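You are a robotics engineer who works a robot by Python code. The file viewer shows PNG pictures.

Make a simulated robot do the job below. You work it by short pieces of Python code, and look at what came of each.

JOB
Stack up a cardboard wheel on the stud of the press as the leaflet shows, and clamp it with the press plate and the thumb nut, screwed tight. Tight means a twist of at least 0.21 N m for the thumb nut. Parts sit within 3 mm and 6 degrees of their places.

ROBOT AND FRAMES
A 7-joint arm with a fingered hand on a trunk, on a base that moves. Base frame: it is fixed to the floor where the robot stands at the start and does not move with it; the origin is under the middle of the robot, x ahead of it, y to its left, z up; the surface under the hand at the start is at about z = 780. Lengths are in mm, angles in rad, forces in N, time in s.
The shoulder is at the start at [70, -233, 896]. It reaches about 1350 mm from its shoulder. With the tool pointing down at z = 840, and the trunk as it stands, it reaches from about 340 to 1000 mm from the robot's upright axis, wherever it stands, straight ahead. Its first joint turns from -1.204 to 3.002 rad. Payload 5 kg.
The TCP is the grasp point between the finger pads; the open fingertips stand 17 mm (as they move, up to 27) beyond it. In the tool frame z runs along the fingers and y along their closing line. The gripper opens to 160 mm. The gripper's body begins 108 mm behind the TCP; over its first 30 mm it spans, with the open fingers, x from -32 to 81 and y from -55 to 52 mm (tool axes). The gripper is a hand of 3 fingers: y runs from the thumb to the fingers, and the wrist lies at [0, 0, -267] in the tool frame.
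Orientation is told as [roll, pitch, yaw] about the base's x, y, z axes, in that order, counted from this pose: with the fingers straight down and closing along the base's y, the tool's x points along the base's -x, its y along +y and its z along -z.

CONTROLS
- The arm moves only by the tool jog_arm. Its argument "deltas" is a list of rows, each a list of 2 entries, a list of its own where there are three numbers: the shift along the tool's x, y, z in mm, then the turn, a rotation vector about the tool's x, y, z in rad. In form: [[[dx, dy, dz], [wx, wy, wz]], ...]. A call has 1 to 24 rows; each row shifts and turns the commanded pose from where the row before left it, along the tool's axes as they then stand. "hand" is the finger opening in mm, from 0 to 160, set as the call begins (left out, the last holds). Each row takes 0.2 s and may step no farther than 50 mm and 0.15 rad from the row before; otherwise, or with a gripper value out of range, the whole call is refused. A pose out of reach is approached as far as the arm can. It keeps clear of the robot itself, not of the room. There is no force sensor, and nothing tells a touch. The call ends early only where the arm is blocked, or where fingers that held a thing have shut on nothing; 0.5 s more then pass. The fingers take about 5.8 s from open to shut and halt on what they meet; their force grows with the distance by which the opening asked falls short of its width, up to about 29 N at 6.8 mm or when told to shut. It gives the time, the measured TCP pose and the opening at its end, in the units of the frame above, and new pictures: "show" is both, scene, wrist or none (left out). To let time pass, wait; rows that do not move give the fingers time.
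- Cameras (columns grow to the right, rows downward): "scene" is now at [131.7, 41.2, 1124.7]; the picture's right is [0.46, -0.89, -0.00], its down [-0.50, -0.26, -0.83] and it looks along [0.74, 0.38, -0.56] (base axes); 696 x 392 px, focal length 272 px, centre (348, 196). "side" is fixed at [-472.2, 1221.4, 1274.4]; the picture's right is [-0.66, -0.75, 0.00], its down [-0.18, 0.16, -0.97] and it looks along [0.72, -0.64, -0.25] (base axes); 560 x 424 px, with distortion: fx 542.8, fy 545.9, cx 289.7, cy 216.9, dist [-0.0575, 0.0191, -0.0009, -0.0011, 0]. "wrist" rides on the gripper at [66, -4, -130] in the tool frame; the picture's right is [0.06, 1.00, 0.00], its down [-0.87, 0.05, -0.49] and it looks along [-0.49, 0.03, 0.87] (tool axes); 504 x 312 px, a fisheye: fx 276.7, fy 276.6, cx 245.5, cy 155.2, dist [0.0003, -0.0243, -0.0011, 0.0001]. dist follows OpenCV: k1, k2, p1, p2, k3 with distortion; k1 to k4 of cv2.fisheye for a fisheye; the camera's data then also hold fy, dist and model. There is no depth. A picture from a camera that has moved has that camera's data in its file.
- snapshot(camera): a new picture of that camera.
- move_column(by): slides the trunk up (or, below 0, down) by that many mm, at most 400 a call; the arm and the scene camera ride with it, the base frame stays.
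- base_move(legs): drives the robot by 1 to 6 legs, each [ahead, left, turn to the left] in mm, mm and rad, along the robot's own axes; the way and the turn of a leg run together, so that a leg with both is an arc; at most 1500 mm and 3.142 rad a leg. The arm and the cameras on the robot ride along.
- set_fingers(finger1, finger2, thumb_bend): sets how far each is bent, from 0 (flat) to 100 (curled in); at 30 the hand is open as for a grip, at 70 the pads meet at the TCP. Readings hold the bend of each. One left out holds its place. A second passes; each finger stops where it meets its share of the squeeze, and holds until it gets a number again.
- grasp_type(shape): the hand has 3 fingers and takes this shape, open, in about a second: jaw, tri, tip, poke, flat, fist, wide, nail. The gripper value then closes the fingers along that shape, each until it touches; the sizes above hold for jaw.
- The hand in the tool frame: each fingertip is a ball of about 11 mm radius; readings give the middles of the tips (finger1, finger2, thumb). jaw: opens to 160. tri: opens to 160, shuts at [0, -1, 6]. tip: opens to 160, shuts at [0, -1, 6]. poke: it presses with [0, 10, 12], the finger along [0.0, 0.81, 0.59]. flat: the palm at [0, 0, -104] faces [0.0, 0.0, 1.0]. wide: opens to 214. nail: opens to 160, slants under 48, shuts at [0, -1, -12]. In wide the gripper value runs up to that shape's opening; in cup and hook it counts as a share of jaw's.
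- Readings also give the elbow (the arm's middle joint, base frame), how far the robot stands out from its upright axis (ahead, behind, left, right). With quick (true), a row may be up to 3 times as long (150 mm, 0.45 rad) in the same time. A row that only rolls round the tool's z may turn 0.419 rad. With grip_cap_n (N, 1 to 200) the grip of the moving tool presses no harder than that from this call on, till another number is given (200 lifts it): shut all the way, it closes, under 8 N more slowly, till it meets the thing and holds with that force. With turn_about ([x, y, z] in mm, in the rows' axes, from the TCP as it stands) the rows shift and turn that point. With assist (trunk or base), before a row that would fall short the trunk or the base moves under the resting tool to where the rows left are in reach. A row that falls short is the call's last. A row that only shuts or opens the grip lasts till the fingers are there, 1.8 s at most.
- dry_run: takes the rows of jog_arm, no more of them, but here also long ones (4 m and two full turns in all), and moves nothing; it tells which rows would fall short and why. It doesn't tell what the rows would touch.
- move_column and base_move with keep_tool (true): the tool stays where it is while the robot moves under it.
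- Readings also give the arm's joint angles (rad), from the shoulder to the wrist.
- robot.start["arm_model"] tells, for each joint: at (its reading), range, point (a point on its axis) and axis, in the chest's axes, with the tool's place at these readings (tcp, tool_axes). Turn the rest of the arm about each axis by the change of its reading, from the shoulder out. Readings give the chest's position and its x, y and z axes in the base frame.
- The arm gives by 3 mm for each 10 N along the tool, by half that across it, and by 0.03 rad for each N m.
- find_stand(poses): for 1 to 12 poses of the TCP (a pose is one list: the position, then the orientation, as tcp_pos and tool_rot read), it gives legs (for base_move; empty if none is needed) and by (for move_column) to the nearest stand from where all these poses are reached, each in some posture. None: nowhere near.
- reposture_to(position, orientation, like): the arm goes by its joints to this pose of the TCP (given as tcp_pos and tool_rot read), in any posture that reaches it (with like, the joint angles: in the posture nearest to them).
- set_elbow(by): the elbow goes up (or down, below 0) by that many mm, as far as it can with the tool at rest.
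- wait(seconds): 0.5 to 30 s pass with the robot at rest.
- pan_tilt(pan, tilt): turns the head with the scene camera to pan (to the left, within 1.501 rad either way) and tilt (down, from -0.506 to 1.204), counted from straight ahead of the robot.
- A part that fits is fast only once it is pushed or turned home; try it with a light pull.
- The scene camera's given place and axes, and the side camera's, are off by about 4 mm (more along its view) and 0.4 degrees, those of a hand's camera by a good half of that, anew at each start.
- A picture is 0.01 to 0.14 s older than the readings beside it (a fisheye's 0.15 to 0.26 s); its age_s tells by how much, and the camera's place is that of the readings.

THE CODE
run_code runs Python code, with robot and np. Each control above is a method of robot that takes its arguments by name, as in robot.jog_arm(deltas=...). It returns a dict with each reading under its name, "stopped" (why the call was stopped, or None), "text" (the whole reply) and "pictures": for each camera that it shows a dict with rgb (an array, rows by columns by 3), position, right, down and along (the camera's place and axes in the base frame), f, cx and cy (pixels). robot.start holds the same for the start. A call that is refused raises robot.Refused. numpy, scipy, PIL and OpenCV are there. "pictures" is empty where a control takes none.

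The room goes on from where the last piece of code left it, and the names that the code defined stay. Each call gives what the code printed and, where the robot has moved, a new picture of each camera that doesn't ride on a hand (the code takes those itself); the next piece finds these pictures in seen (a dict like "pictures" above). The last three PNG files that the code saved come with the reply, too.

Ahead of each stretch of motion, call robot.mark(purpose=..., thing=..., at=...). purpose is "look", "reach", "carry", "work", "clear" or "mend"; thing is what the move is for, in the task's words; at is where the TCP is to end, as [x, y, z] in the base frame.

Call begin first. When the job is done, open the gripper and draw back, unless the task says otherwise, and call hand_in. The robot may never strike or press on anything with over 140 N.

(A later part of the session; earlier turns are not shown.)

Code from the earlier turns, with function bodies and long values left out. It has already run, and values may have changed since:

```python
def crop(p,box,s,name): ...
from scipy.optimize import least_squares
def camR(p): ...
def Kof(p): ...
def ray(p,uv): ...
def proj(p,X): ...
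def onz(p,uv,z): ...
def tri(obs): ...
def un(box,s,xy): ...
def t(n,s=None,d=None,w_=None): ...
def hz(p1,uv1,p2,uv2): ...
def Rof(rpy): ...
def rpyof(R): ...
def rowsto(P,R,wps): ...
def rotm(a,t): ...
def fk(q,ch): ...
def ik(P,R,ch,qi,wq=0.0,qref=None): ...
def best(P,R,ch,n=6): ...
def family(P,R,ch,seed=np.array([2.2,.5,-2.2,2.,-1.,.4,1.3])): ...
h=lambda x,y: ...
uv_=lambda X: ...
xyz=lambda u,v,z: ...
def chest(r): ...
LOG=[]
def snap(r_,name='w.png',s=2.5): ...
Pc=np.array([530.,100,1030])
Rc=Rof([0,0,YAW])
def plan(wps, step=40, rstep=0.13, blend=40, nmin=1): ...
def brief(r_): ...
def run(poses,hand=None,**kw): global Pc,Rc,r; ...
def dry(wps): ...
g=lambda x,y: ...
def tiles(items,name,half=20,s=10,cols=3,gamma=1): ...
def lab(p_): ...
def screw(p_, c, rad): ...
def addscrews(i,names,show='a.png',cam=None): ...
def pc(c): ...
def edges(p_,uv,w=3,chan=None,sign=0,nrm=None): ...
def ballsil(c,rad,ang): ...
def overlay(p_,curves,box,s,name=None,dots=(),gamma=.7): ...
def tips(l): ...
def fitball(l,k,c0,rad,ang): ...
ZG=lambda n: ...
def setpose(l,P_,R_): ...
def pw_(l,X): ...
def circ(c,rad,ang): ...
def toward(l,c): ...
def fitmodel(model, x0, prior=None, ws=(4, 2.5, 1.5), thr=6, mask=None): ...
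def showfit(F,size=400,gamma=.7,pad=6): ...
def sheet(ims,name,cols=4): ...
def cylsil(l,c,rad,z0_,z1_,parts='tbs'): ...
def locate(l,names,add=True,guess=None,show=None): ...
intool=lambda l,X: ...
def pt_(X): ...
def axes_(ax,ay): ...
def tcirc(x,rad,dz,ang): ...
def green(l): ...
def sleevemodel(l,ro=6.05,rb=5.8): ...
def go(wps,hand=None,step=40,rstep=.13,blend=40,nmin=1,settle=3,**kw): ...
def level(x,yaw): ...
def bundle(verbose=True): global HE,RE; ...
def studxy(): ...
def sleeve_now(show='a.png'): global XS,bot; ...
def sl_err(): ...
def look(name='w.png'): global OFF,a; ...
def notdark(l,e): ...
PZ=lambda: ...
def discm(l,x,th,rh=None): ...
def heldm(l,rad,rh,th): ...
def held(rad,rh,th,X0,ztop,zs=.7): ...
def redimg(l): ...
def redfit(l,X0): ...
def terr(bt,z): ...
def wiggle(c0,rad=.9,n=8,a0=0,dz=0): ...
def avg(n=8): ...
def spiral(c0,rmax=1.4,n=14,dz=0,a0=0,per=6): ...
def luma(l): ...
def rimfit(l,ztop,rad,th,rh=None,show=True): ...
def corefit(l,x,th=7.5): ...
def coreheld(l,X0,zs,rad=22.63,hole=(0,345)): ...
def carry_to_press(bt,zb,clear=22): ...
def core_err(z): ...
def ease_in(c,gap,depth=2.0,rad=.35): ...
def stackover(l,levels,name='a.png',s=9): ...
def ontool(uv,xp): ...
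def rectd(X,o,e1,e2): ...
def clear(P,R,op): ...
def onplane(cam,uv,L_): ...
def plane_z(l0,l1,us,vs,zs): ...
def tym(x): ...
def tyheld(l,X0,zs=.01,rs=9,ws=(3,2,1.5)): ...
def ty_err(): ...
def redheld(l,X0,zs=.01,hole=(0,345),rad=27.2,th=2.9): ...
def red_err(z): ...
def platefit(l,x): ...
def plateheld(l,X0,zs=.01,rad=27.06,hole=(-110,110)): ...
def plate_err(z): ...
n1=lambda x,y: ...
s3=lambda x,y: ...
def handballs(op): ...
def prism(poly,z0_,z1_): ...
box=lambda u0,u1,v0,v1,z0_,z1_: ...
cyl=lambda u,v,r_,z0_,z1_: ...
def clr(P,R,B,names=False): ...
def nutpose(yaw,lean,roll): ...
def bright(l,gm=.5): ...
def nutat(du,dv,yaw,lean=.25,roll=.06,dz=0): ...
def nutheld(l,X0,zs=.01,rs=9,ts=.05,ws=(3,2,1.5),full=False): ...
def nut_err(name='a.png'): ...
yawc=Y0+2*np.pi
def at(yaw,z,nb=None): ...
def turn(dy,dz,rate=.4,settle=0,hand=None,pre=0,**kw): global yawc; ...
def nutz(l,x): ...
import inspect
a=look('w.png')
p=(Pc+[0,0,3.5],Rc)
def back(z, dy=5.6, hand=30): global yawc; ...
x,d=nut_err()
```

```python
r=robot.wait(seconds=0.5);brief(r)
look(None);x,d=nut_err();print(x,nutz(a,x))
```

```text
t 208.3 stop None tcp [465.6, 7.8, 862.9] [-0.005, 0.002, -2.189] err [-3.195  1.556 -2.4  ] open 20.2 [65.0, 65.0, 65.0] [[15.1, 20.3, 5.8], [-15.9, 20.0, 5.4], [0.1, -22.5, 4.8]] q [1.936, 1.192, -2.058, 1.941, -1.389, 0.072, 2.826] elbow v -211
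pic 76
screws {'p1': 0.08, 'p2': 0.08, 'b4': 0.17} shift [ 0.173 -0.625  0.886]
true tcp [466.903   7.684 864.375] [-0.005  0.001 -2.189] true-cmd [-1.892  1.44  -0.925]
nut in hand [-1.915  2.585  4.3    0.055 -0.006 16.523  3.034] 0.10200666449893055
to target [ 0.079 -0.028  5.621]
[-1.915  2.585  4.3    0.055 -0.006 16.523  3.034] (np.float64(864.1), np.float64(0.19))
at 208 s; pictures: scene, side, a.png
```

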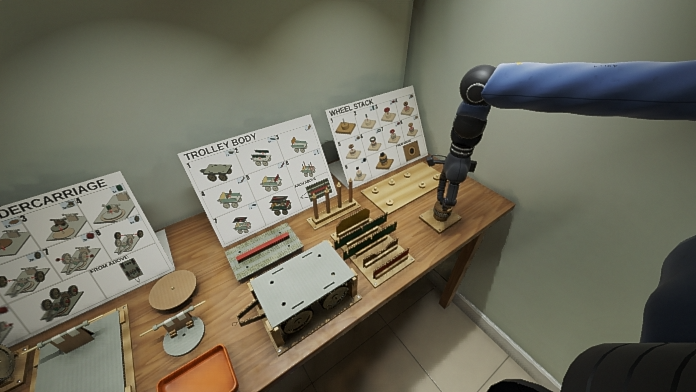

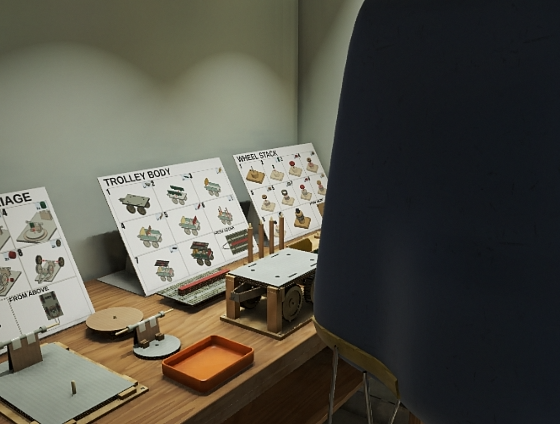

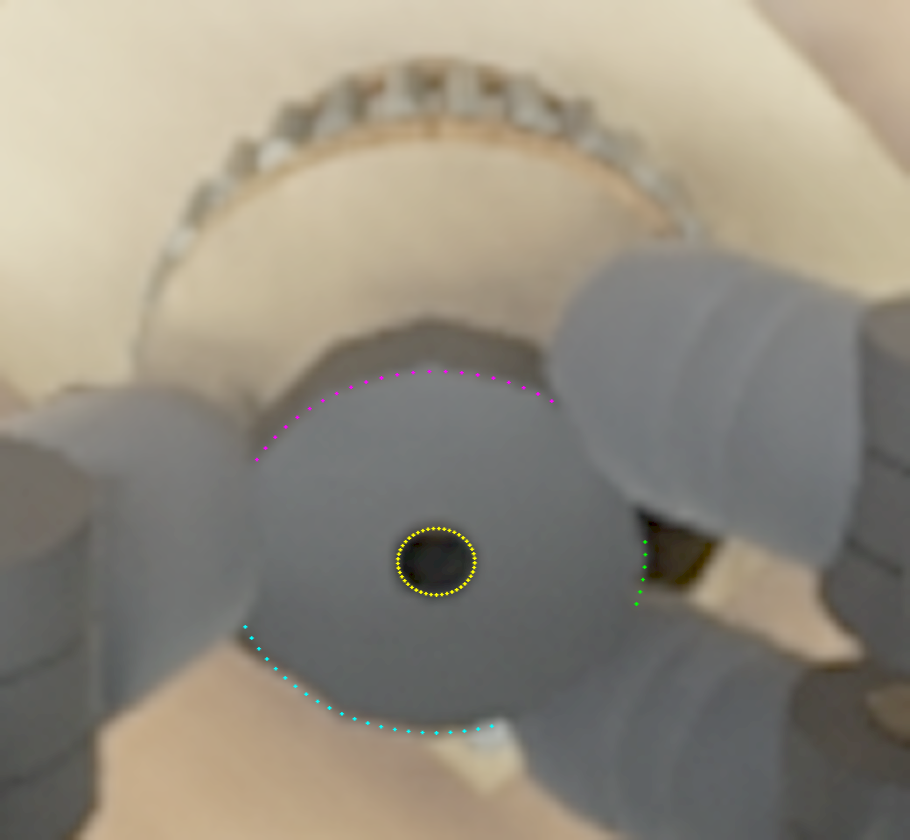

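```python
robot.mark(purpose='work',thing='the thumb nut',at=list(map(float,at(yawc,863.3)[0])))
for z0 in (865.3,864.6,864.2):
    back(z0)
    turn(-5.6,-0.9,hand=0,pre=3,grip_cap_n=10)
    assert 17<r['opening']<24
r=robot.wait(seconds=0.5)
look(None);x,d=nut_err();print(x,nutz(a,x))
```

```text
t 213.0 stop None tcp [468.5, 7.2, 866.3] [-0.003, -0.002, -2.867] err [-1.281  0.262  1.   ] open 29.2 [63.0, 62.0, 63.0] [[15.1, 25.4, 6.0], [-15.1, 26.3, 6.4], [-0.7, -27.7, 5.1]] q [2.133, 1.134, -2.33, 1.955, -1.267, 0.117, -2.751] elbow v -202
{"joints allow a turn about the tool's z of": [5.76, -0.175]}
t 218.2 stop None tcp [467.1, 8.0, 863.4] [-0.001, -0.002, -2.187] err [-1.695  1.756 -1.   ] open 22.8 [66.0, 66.0, 64.0] [[15.1, 20.1, 6.0], [-14.9, 20.2, 6.4], [0.1, -21.9, 4.0]] q [1.934, 1.19, -2.056, 1.944, -1.389, 0.065, 2.827] elbow v -208
{"joints allow a turn about the tool's z of": [0.175, -5.76]}
t 222.9 stop None tcp [467.6, 7.7, 863.7] [-0.001, -0.002, -2.866] err [-2.181  0.762 -0.9  ] open 30.7 [63.0, 63.0, 62.0] [[14.6, 25.2, 6.2], [-15.2, 25.0, 6.0], [-0.5, -26.5, 5.0]] q [2.135, 1.133, -2.337, 1.953, -1.262, 0.117, -2.754] elbow v -201
{"joints allow a turn about the tool's z of": [5.76, -0.175]}
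t 227.9 stop None tcp [467.2, 6.3, 862.4] [-0.003, -0.001, -2.194] err [-1.595  0.056 -1.3  ] open 22.0 [66.0, 66.0, 64.0] [[15.3, 18.3, 6.5], [-15.8, 19.3, 6.6], [0.0, -23.3, 3.7]] q [1.944, 1.19, -2.07, 1.943, -1.382, 0.068, 2.833] elbow v -213
{"joints allow a turn about the tool's z of": [0.175, -5.76]}
t 232.6 stop None tcp [469.2, 9.1, 863.5] [0.002, -0.003, -2.865] err [-0.581  2.162 -0.7  ] open 31.3 [63.0, 63.0, 62.0] [[15.3, 24.2, 6.0], [-13.9, 24.7, 5.8], [0.2, -27.1, 4.7]] q [2.126, 1.131, -2.328, 1.953, -1.265, 0.113, -2.752] elbow v -203
{"joints allow a turn about the tool's z of": [5.76, -0.175]}
t 237.6 stop None tcp [467.0, 7.4, 862.1] [-0.001, 0.001, -2.192] err [-1.795  1.156 -1.2  ] open 20.9 [66.0, 65.0, 65.0] [[15.1, 19.0, 6.0], [-14.7, 20.8, 6.0], [0.0, -21.7, 4.2]] q [1.934, 1.194, -2.059, 1.944, -1.384, 0.063, 2.831] elbow v -211
{"joints allow a turn about the tool's z of": [0.175, -5.76]}
pic 77
screws {'p1': 0.02, 'p2': 0.14, 'b4': 0.15} shift [-0.162  0.638  0.554]
true tcp [467.593   8.106 862.242] [ 0.     0.002 -2.193] true-cmd [-1.202  1.862 -1.058]
nut in hand [-2.316  2.151  4.3    0.023 -0.032 16.397  2.988] 0.20639854404138347
to target [-0.688 -0.401  7.743]
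[-2.316  2.151  4.3    0.023 -0.032 16.397  2.988] (np.float64(861.29), np.float64(0.11))
at 238 s; pictures: scene, side, a.png
```

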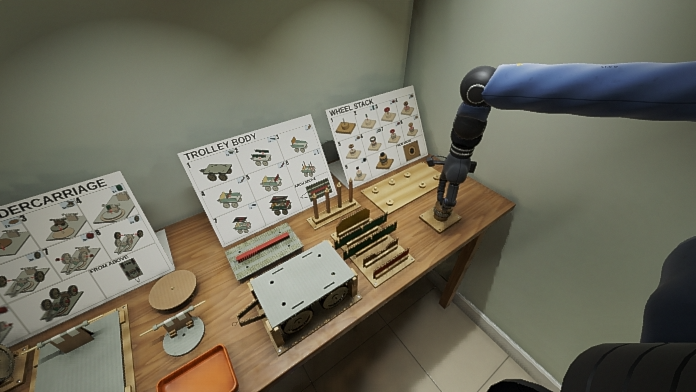

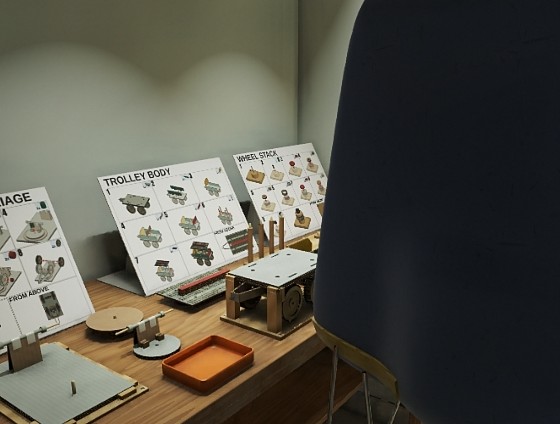

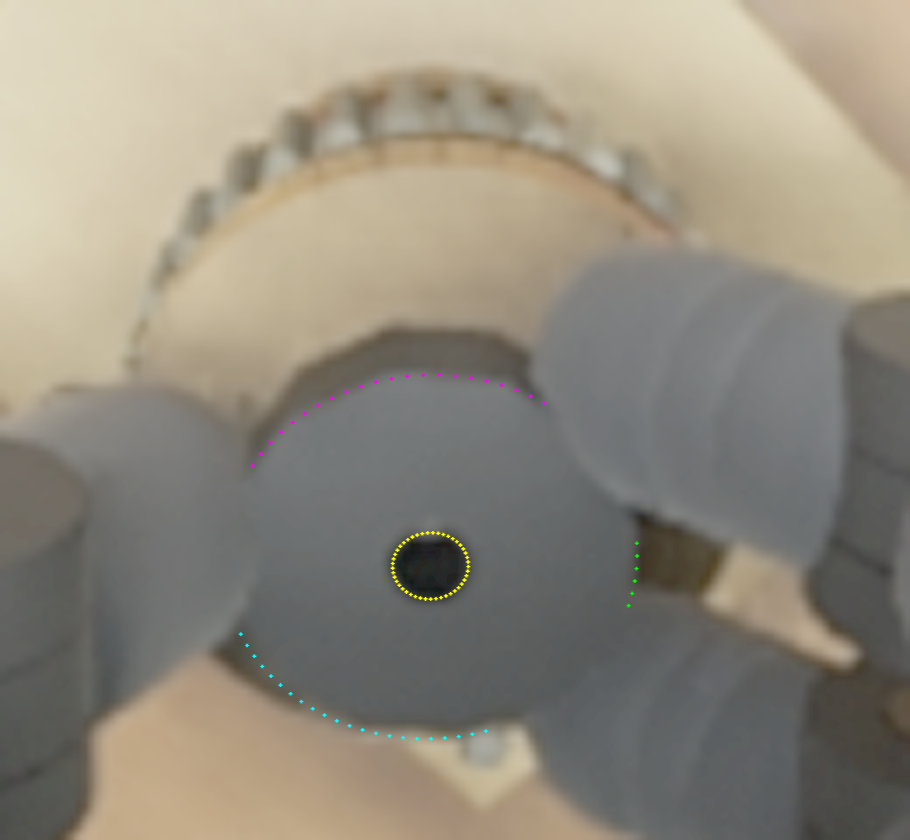

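```python
robot.mark(purpose='work',thing='the thumb nut',at=list(map(float,at(yawc,864.2)[0])))
for z0 in (865.1,865.1):
    back(z0)
    turn(-5.6,-0.9,hand=0,pre=3,grip_cap_n=10)
    assert 17<r['opening']<25
r=robot.wait(seconds=0.5)
look(None);x,d=nut_err();print(x,nutz(a,x))
```

```text
t 242.1 stop None tcp [466.6, 7.3, 863.9] [0.0, -0.001, -2.869] err [-3.181  0.362 -1.2  ] open 29.1 [63.0, 63.0, 63.0] [[14.8, 24.7, 5.7], [-14.2, 24.7, 5.8], [0.1, -27.7, 4.7]] q [2.124, 1.138, -2.318, 1.953, -1.274, 0.113, -2.754] elbow v -203
{"joints allow a turn about the tool's z of": [5.76, -0.175]}
t 247.0 stop None tcp [467.3, 8.6, 861.8] [-0.004, 0.003, -2.19] err [-1.495  2.356 -2.4  ] open 21.8 [67.0, 65.0, 64.0] [[15.1, 17.7, 4.8], [-15.4, 20.8, 6.1], [0.4, -22.3, 4.0]] q [1.929, 1.192, -2.053, 1.943, -1.386, 0.066, 2.827] elbow v -215
{"joints allow a turn about the tool's z of": [0.175, -5.76]}
t 251.7 stop None tcp [467.8, 7.1, 863.2] [0.001, -0.006, -2.864] err [-1.981  0.162 -1.9  ] open 29.4 [62.0, 62.0, 63.0] [[15.0, 25.8, 5.7], [-14.9, 26.0, 7.7], [-0.2, -26.9, 5.2]] q [2.121, 1.136, -2.32, 1.951, -1.272, 0.113, -2.756] elbow v -204
{"joints allow a turn about the tool's z of": [5.76, -0.175]}
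t 256.8 stop None tcp [468.8, 12.9, 863.5] [-0.004, 0.008, -2.177] err [ 0.005  6.656 -0.7  ] open 16.0 [77.0, 63.0, 66.0] [[15.3, -2.9, -4.3], [-14.8, 25.3, 8.3], [-0.2, -20.3, 5.0]] q [1.929, 1.19, -2.051, 1.943, -1.384, 0.072, 2.819] elbow v -211
{"joints allow a turn about the tool's z of": [0.175, -5.76]}
Traceback (most recent call last):
  File "code106", line 5, in <module>
    assert 17<r['opening']<25
           ^^^^^^^^^^^^^^^^^^
AssertionError
at 257 s; pictures: scene, side
```

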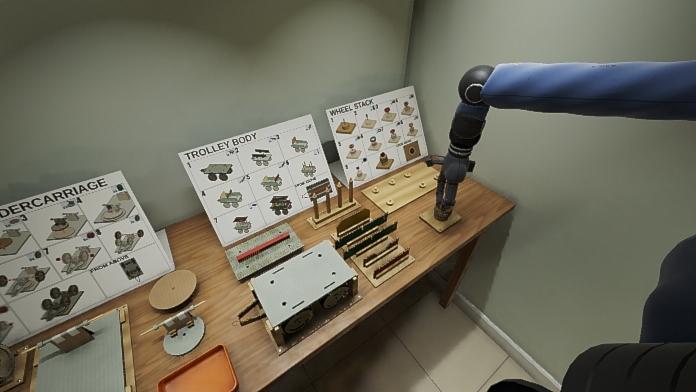

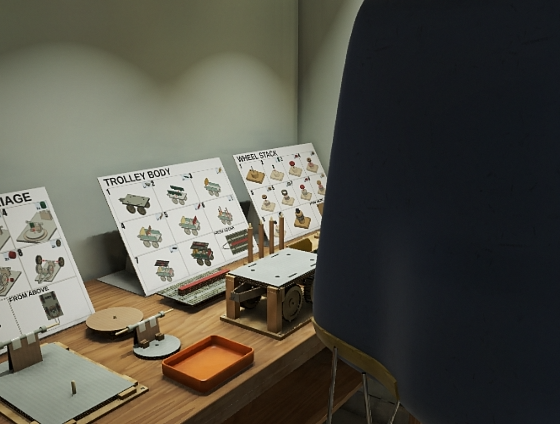

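```python
r=robot.wait(seconds=0.5);brief(r)
look('w.png')
from PIL import Image
im=avg(4)
def crop(im,box,s,name,gamma=.45):
    c=im[box[1]:box[3],box[0]:box[2]].astype(float)/255
    c=(np.clip(c,0,1)**gamma*255).astype(np.uint8)
    Image.fromarray(c).resize((c.shape[1]*s,c.shape[0]*s),Image.BICUBIC).save(name)
crop(im,(175,55,325,195),7,'a.png')
```

```text
t 257.3 stop None tcp [468.7, 13.0, 863.6] [-0.004, 0.008, -2.177] err [-0.095  6.756 -0.6  ] open 16.0 [77.0, 63.0, 66.0] [[15.3, -2.9, -4.3], [-14.8, 25.3, 8.3], [-0.2, -20.3, 5.0]] q [1.929, 1.19, -2.051, 1.943, -1.384, 0.072, 2.819] elbow v -211
pic 78
screws {'p1': 0.1, 'p2': 0.07, 'b4': 0.16} shift [ 0.556 -0.207  0.243]
true tcp [469.021  13.289 864.027] [-0.004  0.008 -2.177] true-cmd [ 0.226  7.045 -0.173]
at 257 s; pictures: scene, side, w.png, a.png
```

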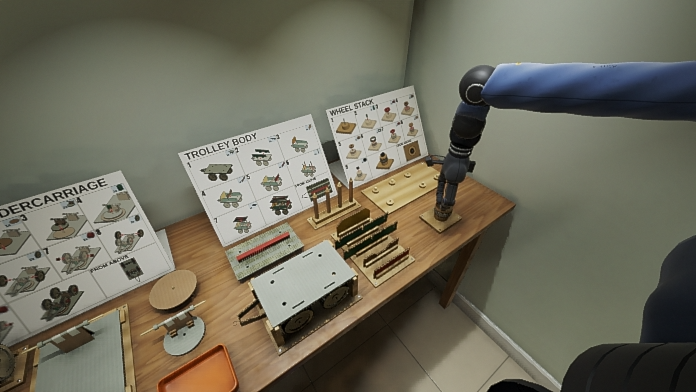

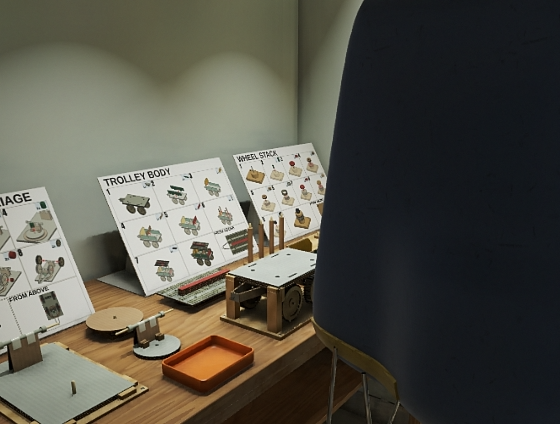

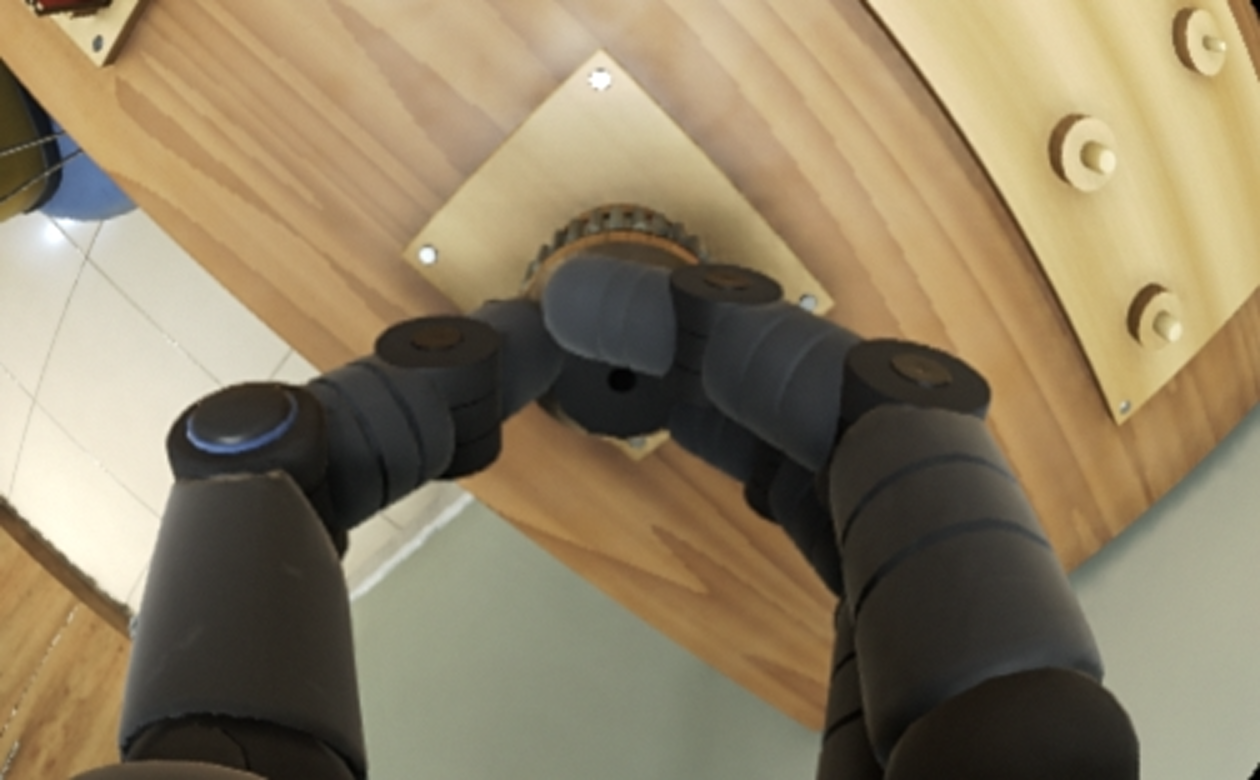

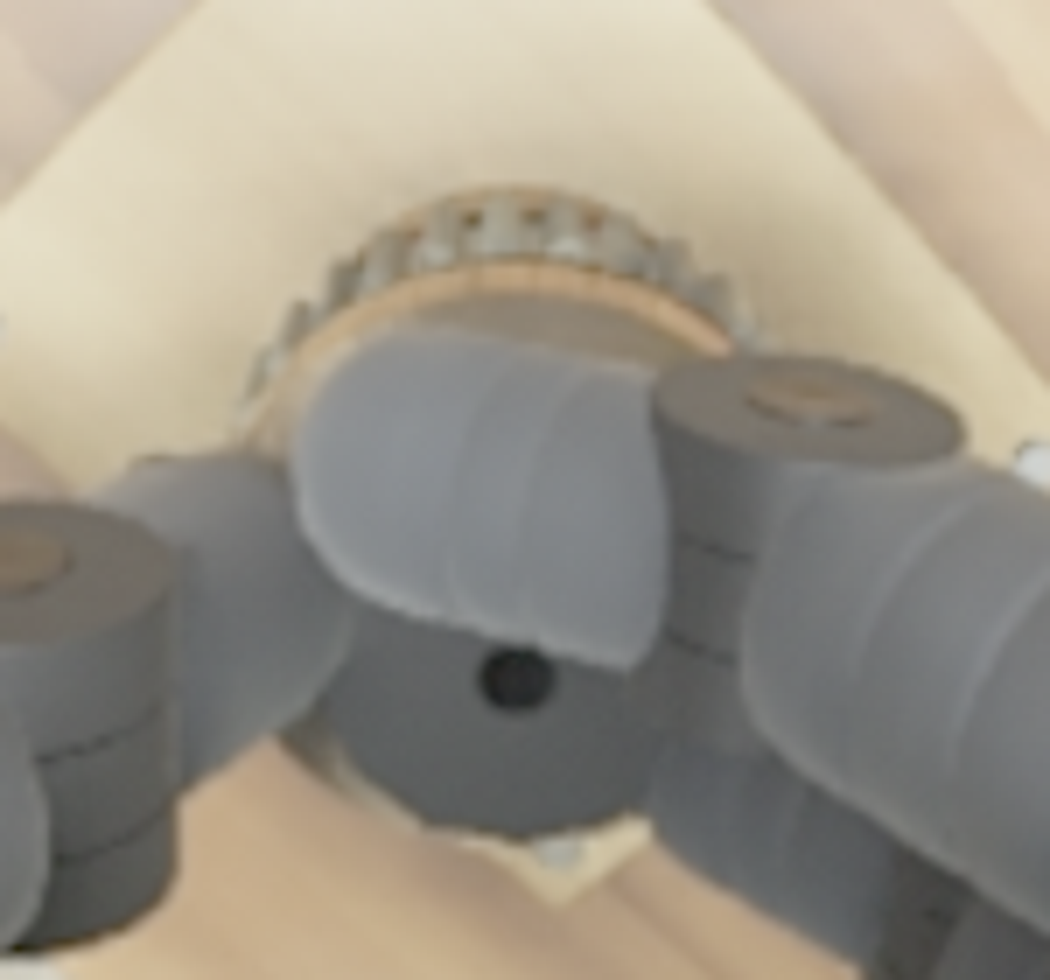

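```python
robot.mark(purpose='mend',thing='the thumb nut',at=list(map(float,Pc)))
run([(Pc,Rc)]*3,hand=32)
r=robot.wait(seconds=0.5);brief(r)
look('w.png');x,d=nut_err();print(x,nutz(a,x))
```

```text
t 259.1 stop None tcp [466.3, 7.8, 861.4] [-0.002, -0.002, -2.187] err [-2.495  1.556 -2.8  ] open 31.6 [61.0, 61.0, 62.0] [[15.2, 28.0, 7.0], [-14.5, 27.3, 6.8], [0.1, -28.5, 5.0]] q [1.93, 1.19, -2.053, 1.941, -1.391, 0.065, 2.826] elbow v -211
{"joints allow a turn about the tool's z of": [0.175, -5.76]}
t 259.6 stop None tcp [468.6, 6.8, 861.6] [-0.004, -0.002, -2.187] err [-0.195  0.556 -2.6  ] open 31.7 [61.0, 61.0, 62.0] [[15.2, 28.0, 7.0], [-15.7, 27.5, 6.3], [0.1, -28.5, 5.0]] q [1.93, 1.19, -2.053, 1.941, -1.389, 0.065, 2.826] elbow v -214
pic 79
Traceback (most recent call last):
  File "code108", line 4, in <module>
    look('w.png');x,d=nut_err();print(x,nutz(a,x))
    ~~~~^^^^^^^^^
  File "code36", line 9, in look
    a=locate(snap(r,name),[n for n in XW if n!='r1']);OFF=a['Pt']-Pc;return a
             ~~~~^^^^^^^^
  File "code12", line 8, in snap
    if name: crop(p_,(0,0,504,312),s,name)
             ~~~~^^^^^^^^^^^^^^^^^^^^^^^^^
  File "code107", line 6, in crop
    c=im[box[1]:box[3],box[0]:box[2]].astype(float)/255
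      ~~^^^^^^^^^^^^^^^^^^^^^^^^^^^^^
KeyError: (slice(0, 312, None), slice(0, 504, None))
at 260 s; pictures: scene, side
```

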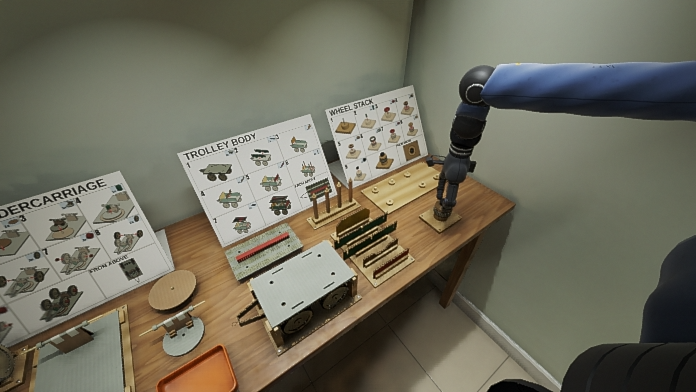

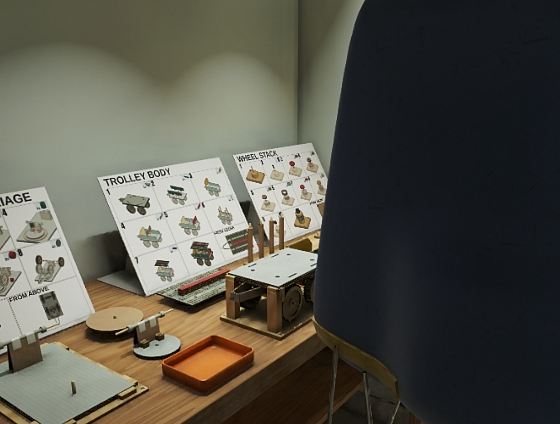

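```python
def crop(p,box,s,name,gamma=1.0):
    im=p['rgb'] if isinstance(p,dict) else p
    c=im[box[1]:box[3],box[0]:box[2]].astype(float)/255
    c=(np.clip(c,0,1)**gamma*255).astype(np.uint8)
    I=Image.fromarray(c).resize((int(c.shape[1]*s),int(c.shape[0]*s)),Image.BICUBIC)
    if name:I.save(name)
    return I
look('w.png');x,d=nut_err();print(x,nutz(a,x))
```

```text
pic 80
screws {'p1': 0.09, 'p2': 0.14, 'b4': 0.19} shift [0.112 0.101 0.588]
true tcp [468.613   7.873 862.131] [-0.003 -0.002 -2.187] true-cmd [-0.182  1.629 -2.069]
nut in hand [-2.325  1.151  4.3    0.073 -0.218 17.24   3.179] 0.22073739756551541
to target [-1.631 -0.156  7.861]
[-2.325  1.151  4.3    0.073 -0.218 17.24   3.179] (np.float64(860.41), np.float64(0.12))
at 260 s; pictures: w.png, a.png
```

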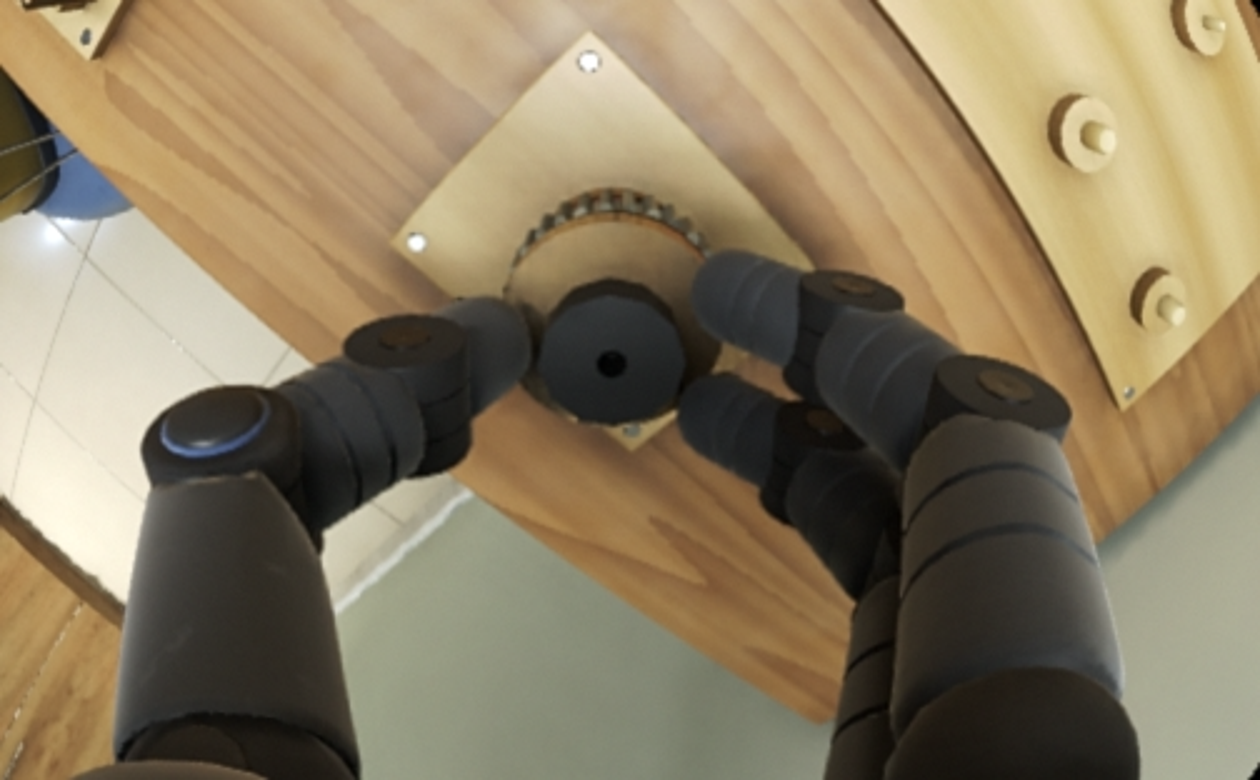

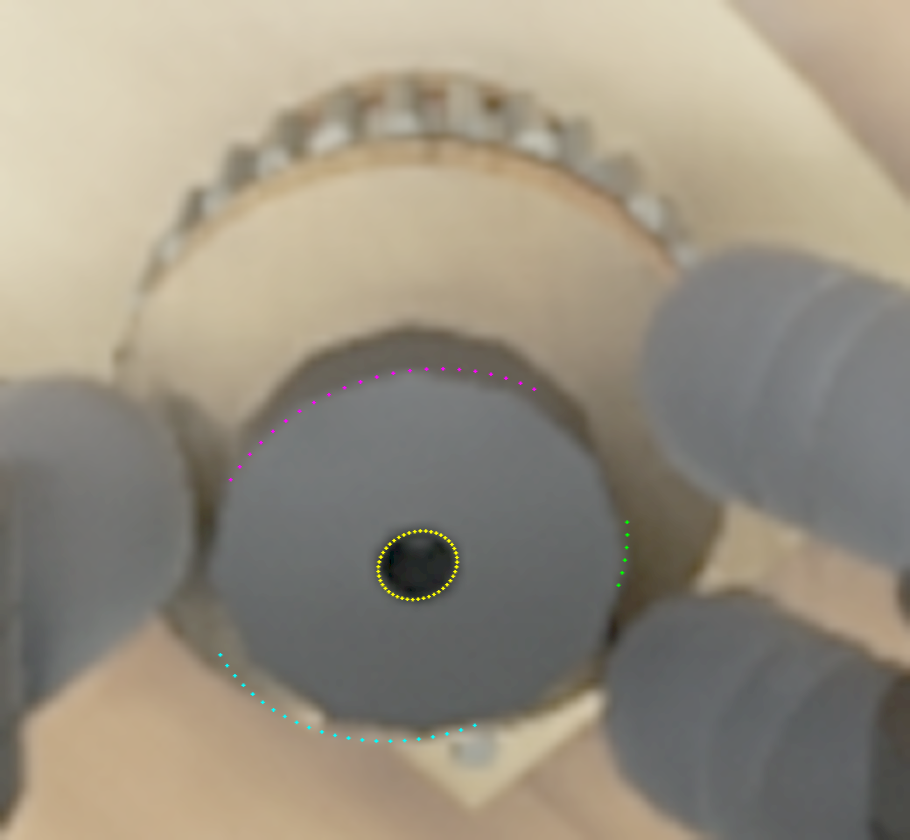

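```python
from scipy.ndimage import map_coordinates
def nutphase(l,zt,name='a.png',rng=(-52,52),th=10.):
    g=l['rgb'].astype(float).mean(2)
    c0=studxy();t_=toward(l,[*c0,0])
    # hole centre
    h=pw_(l,np.array([*c0,zt]))[0]
    for _ in range(4):
        yy,xx=np.mgrid[int(h[1])-9:int(h[1])+11,int(h[0])-9:int(h[0])+11];rr=np.hypot(xx-h[0],(yy-h[1])/.87);p=g[yy,xx]
        bg=np.median(p[(rr>7)&(rr<9.5)]);dk=np.median(p[rr<4]);w=np.clip((bg-p)/(bg-dk)*2-.5,0,1)*(rr<8)
        h=np.array([(w*xx).sum(),(w*yy).sum()])/w.sum()
    td=np.radians(t_) if abs(t_)>7 or DEG else t_
    lat=np.array([-np.sin(td),np.cos(td)])
    s=least_squares(lambda x:pw_(l,np.array([*(c0+x[0]*lat),x[1]]))[0]-h,[0,zt]);c=c0+s.x[0]*lat;zt=s.x[1]
    an=td+np.radians(np.arange(rng[0],rng[1]+.1,1.5));rs=np.arange(13.5,19,.05);E=[]
    for q in an:
        P=np.c_[c[0]+rs*np.cos(q),c[1]+rs*np.sin(q),np.full(len(rs),zt-th)];u=pw_(l,P)
        v=map_coordinates(g,[u[:,1],u[:,0]],order=3);dv=np.gradient(v);k=dv.argmax();w=np.clip(dv-.4*dv[k],0,None)*(abs(rs-rs[k])<1.2)
        E.append(((w*rs).sum()/w.sum(),v[-1]-v[0]))
    E=np.array(E);ok=E[:,1]>.55*np.median(E[:,1])
    poly=lambda q,ph:np.cos(np.pi/12)/np.cos((q-ph)%(np.pi/6)-np.pi/12)
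    best=None
    for ph in np.radians(np.arange(0,30,.1)):
        A=np.c_[poly(an,ph),np.cos(an-td),np.sin(an-td)][ok];A=np.vstack([A,[[1,0,0]]]);b=np.r_[E[ok,0],16.3]
        k=np.linalg.lstsq(A,b,rcond=None)[0];e=np.sqrt(np.mean((A@k-b)**2))
        if best is None or e<best[0]:best=(e,ph,k)
    e,ph,k=best;rm=k[0]*poly(an,ph)+k[1]*np.cos(an-td)+k[2]*np.sin(an-td)
    cur=pw_(l,np.c_[c[0]+rm*np.cos(an),c[1]+rm*np.sin(an),np.full(len(an),zt-th)])
    if name:overlay(l,[cur[ok][::2],h[None]],(185,65,315,185),7,name,gamma=.45)
    print('nut top %.2f lat %.2f phase %.1f deg rms %.3f'%(zt,s.x[0],np.degrees(ph),e),k,ok.sum(),len(ok))
    return zt,np.degrees(ph)
DEG='degrees' in inspect.getsource(toward)
for i in (72,73,76,77,80):
    print(i,end=' ');nutphase(LOG[i],{72:865,73:865,76:864,77:861.3,80:860.4}[i],rng=(-30,50) if i<80 else (-52,52),name='b.png' if i<80 else 'a.png')
```

```text
72 nut top 865.26 lat -0.18 phase 18.6 deg rms 0.078 [16.181  0.35  -0.069] 54 54
73 nut top 865.28 lat -0.16 phase 17.1 deg rms 0.073 [16.196  0.291  0.026] 54 54
76 nut top 864.25 lat -0.12 phase 28.5 deg rms 0.093 [16.09   0.346 -0.104] 54 54
77 nut top 861.65 lat -0.13 phase 8.9 deg rms 0.086 [16.182  0.388 -0.074] 54 54
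80 nut top 860.53 lat -0.16 phase 1.3 deg rms 0.084 [16.102  0.322  0.048] 66 70
at 260 s; pictures: b.png, a.png
```

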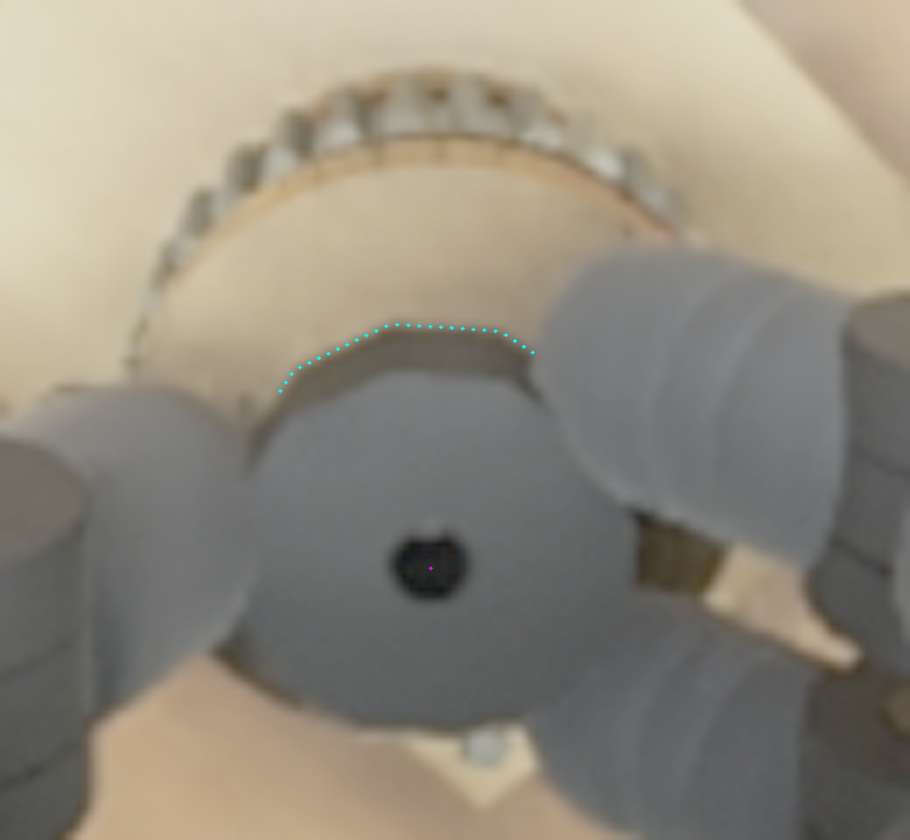

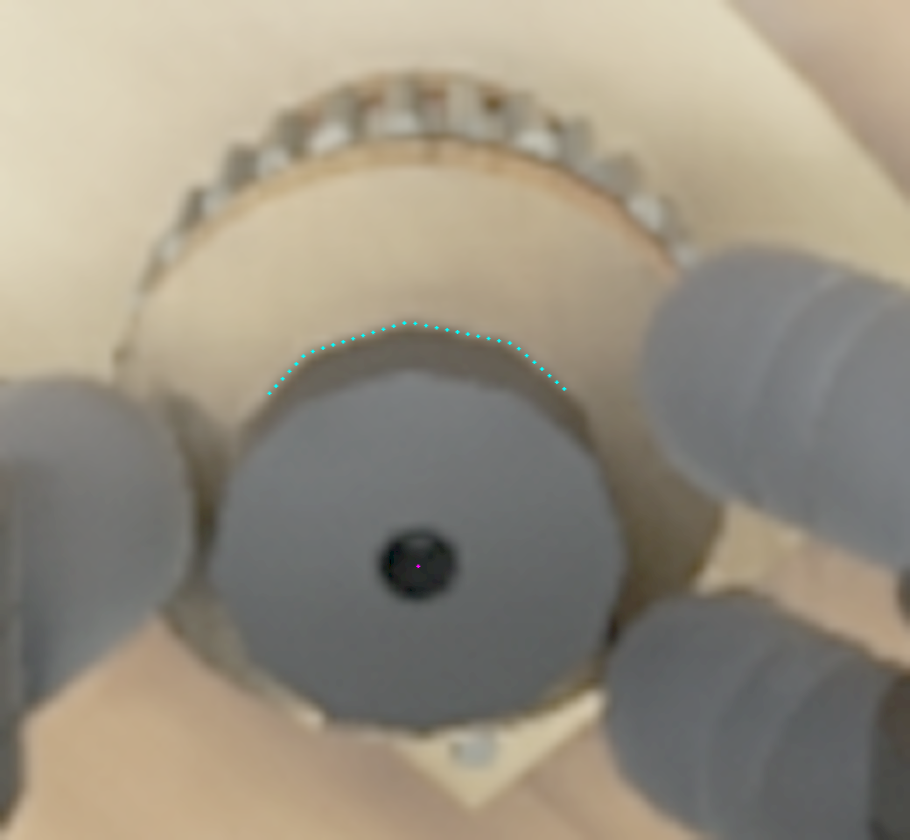

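```python
robot.mark(purpose='work',thing='the thumb nut',at=list(map(float,at(yawc,865.0)[0])))
po=[at(yawc+0.8*f_,Pc[2]+(865.0-Pc[2])*min(1,2*f_)) for f_ in (1/6,.5,5/6,1)];yawc+=0.8
run(po,None,quick=True)
run([(Pc,Rc)]*4,hand=0,grip_cap_n=20)
look(None);a['rgb']=avg(4).astype(np.uint8);nutphase(a,860.5);print(yawc,r['tool_rot'])
```

```text
t 260.9 stop None tcp [467.0, 6.0, 862.5] [-0.002, 0.001, -1.38] err [-1.495  1.125 -2.5  ] open 31.1 [62.0, 62.0, 62.0] [[14.9, 25.8, 7.4], [-14.7, 26.4, 6.3], [0.1, -28.5, 5.0]] q [1.951, 1.19, -2.082, 1.944, -1.379, 0.068, 2.021] elbow v -213
{"joints allow a turn about the tool's z of": [0.873, -5.061]}
t 262.7 stop None tcp [465.5, 6.5, 862.3] [-0.001, 0.002, -1.382] err [-2.995  1.625 -2.7  ] open 21.4 [65.0, 65.0, 65.0] [[15.6, 20.6, 6.2], [-15.1, 19.7, 5.8], [0.1, -22.3, 3.4]] q [1.95, 1.192, -2.082, 1.946, -1.377, 0.066, 2.019] elbow v -213
{"joints allow a turn about the tool's z of": [0.873, -5.061]}
pic 81
screws {'p1': 0.14, 'p2': 0.11} shift [ 0.756 -0.425 -0.656]
true tcp [465.925   6.686 861.872] [-0.002  0.002 -1.381] true-cmd [-2.569  1.811 -3.128]
nut top 860.37 lat 0.04 phase 28.2 deg rms 0.385 [15.498  0.81   0.393] 56 70
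-1.386814692820414 [-0.001, 0.002, -1.382]
at 263 s; pictures: scene, side, a.png
```

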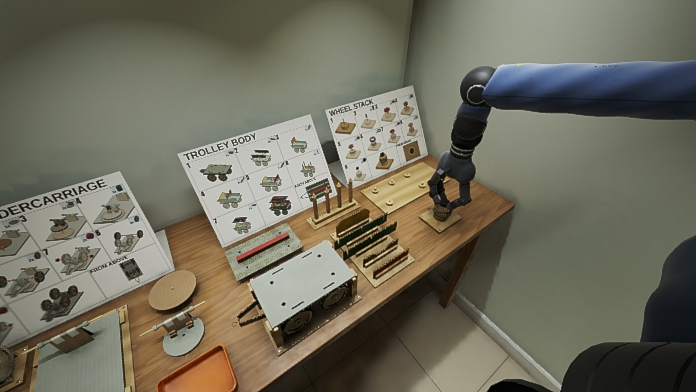

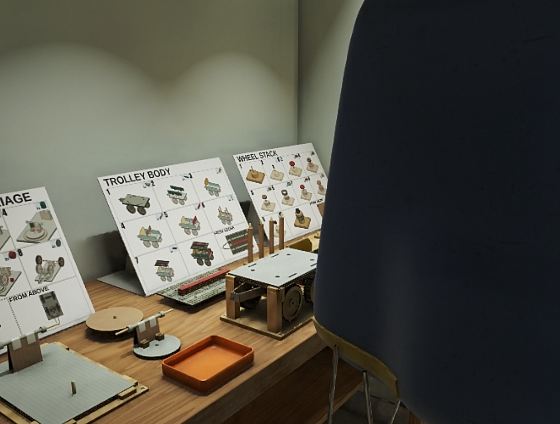

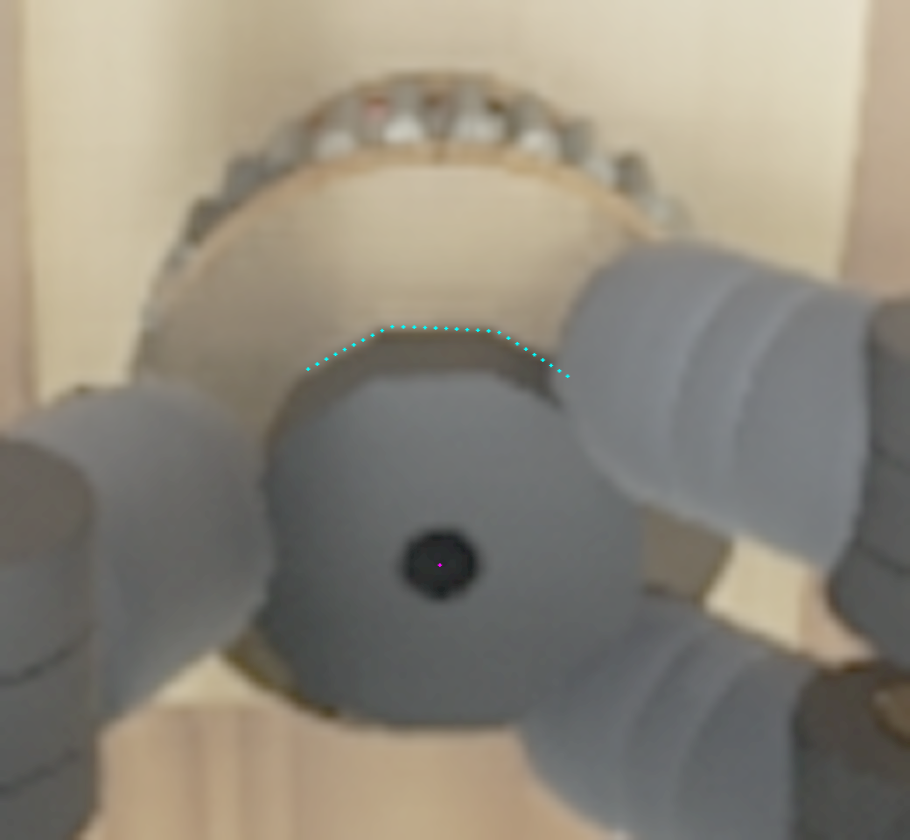

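```python
nutphase(a,860.5,None,rng=(-28,50))
def tighten(dy,n=3,**kw):
    global yawc
    po=[at(yawc+dy*(k+1)/n,Pc[2]) for k in range(n)];yawc+=dy
    run(po+[po[-1]]*3,**kw)
    look(None);a['rgb']=avg(4).astype(np.uint8);nutphase(a,860.5,rng=(-26,50));print('yaw cmd %.4f'%yawc,r['tool_rot'],'lag %.4f %.4f'%(r['tool_rot'][2]-yawc,rpyof(a['Rt'])[2]-yawc))
tighten(-0.2)
```

```text
nut top 860.37 lat 0.04 phase 1.0 deg rms 0.047 [16.286  0.077  0.031] 43 53
t 264.0 stop None tcp [465.7, 7.0, 862.4] [-0.003, 0.005, -1.572] err [-2.764  1.767 -2.6  ] open 21.8 [65.0, 65.0, 65.0] [[15.1, 19.9, 6.3], [-14.2, 20.9, 5.7], [0.0, -21.9, 4.7]] q [1.934, 1.194, -2.061, 1.941, -1.384, 0.068, 2.206] elbow v -211
{"joints allow a turn about the tool's z of": [0.698, -5.236]}
pic 82
screws {'p1': 0.09, 'p2': 0.1, 'b3': 0.05} shift [ 0.075  0.266 -0.114]
true tcp [466.262   7.315 862.204] [-0.003  0.005 -1.57 ] true-cmd [-2.203  2.082 -2.796]
nut top 860.48 lat 0.14 phase 0.2 deg rms 0.076 [16.219  0.195 -0.247] 51 51
yaw cmd -1.5868 [-0.003, 0.005, -1.572] lag 0.0148 0.0166
at 264 s; pictures: scene, side, a.png
```

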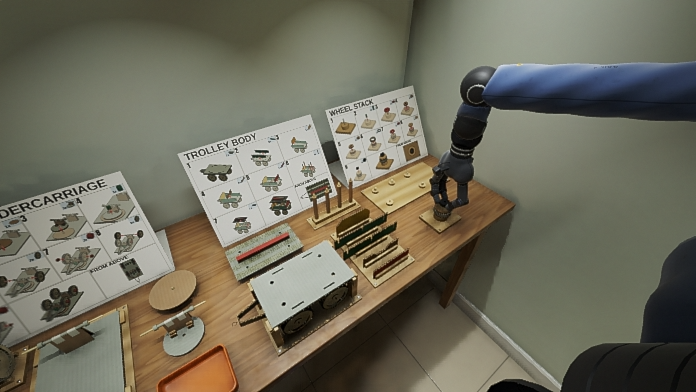

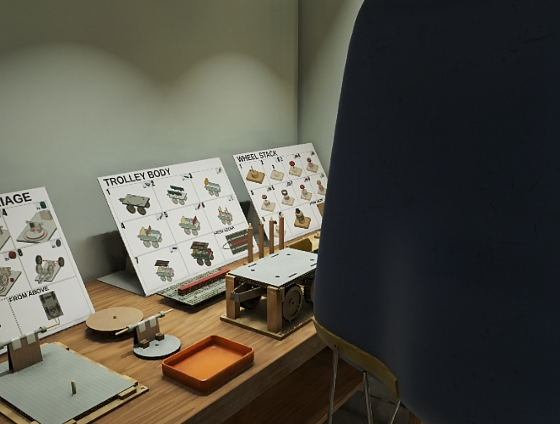

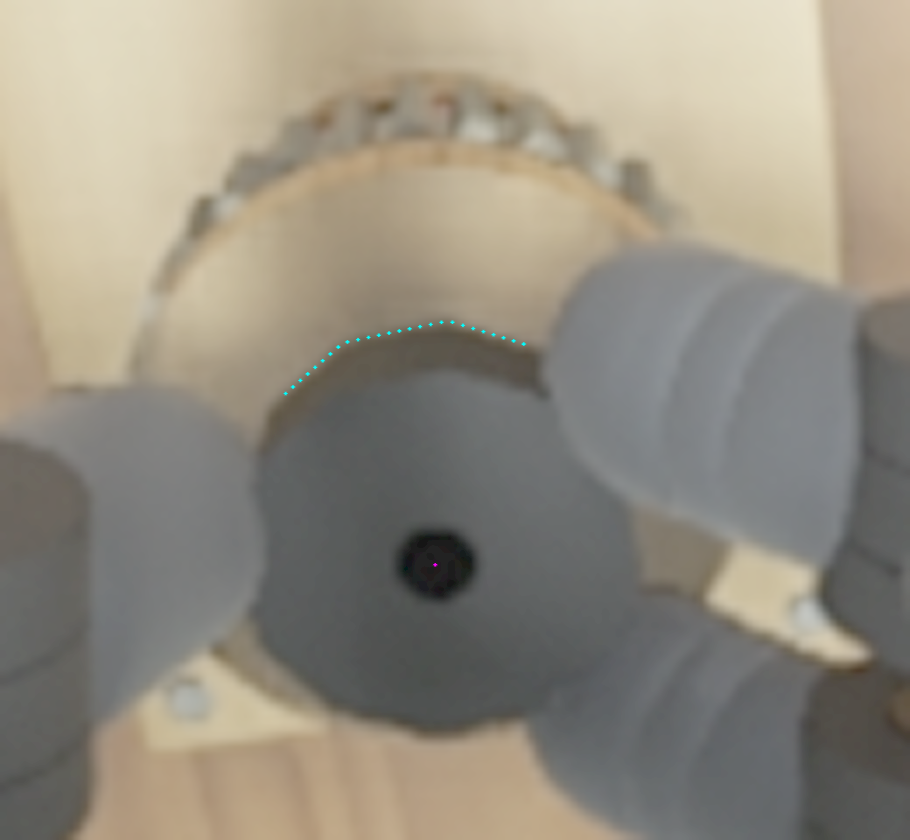

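```python
po=[(Pc,Rc)]*2+[at(yawc-0.15*(k+1)/3,Pc[2]+1.2*(k+1)/3) for k in range(3)];yawc-=0.15
run(po+[po[-1]]*3,hand=0,grip_cap_n=200)
look(None);a['rgb']=avg(4).astype(np.uint8);nutphase(a,860.5,rng=(-24,50));print('yaw cmd %.4f'%yawc,r['tool_rot'],'lag %.4f %.4f'%(r['tool_rot'][2]-yawc,rpyof(a['Rt'])[2]-yawc))
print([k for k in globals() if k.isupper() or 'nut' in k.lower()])
```

```text
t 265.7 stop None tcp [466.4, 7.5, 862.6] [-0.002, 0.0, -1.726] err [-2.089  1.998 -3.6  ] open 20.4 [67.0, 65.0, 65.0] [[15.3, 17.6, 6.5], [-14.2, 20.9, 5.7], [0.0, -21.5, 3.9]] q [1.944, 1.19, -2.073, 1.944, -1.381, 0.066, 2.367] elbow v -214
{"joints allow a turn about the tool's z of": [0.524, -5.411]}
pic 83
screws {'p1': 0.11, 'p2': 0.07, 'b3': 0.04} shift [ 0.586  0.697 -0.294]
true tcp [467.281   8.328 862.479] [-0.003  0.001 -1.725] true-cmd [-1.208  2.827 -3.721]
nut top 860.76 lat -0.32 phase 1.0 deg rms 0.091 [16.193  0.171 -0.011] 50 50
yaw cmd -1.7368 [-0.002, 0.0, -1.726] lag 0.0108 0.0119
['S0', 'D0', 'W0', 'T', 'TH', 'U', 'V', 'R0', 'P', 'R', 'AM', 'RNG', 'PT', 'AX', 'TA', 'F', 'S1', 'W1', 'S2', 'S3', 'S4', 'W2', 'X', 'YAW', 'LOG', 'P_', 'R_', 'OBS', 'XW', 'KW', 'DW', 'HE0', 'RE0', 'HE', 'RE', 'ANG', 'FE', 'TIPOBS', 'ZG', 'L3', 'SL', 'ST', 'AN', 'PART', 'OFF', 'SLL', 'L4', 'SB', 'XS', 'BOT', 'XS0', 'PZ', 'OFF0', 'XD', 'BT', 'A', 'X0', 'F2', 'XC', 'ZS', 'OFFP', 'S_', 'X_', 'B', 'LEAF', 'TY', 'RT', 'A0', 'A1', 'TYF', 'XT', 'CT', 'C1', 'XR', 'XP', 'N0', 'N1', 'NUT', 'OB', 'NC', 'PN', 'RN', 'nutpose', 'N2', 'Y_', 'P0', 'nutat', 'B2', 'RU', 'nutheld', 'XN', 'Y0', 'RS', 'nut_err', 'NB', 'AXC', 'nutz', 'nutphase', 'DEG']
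at 266 s; pictures: scene, side, a.png
```

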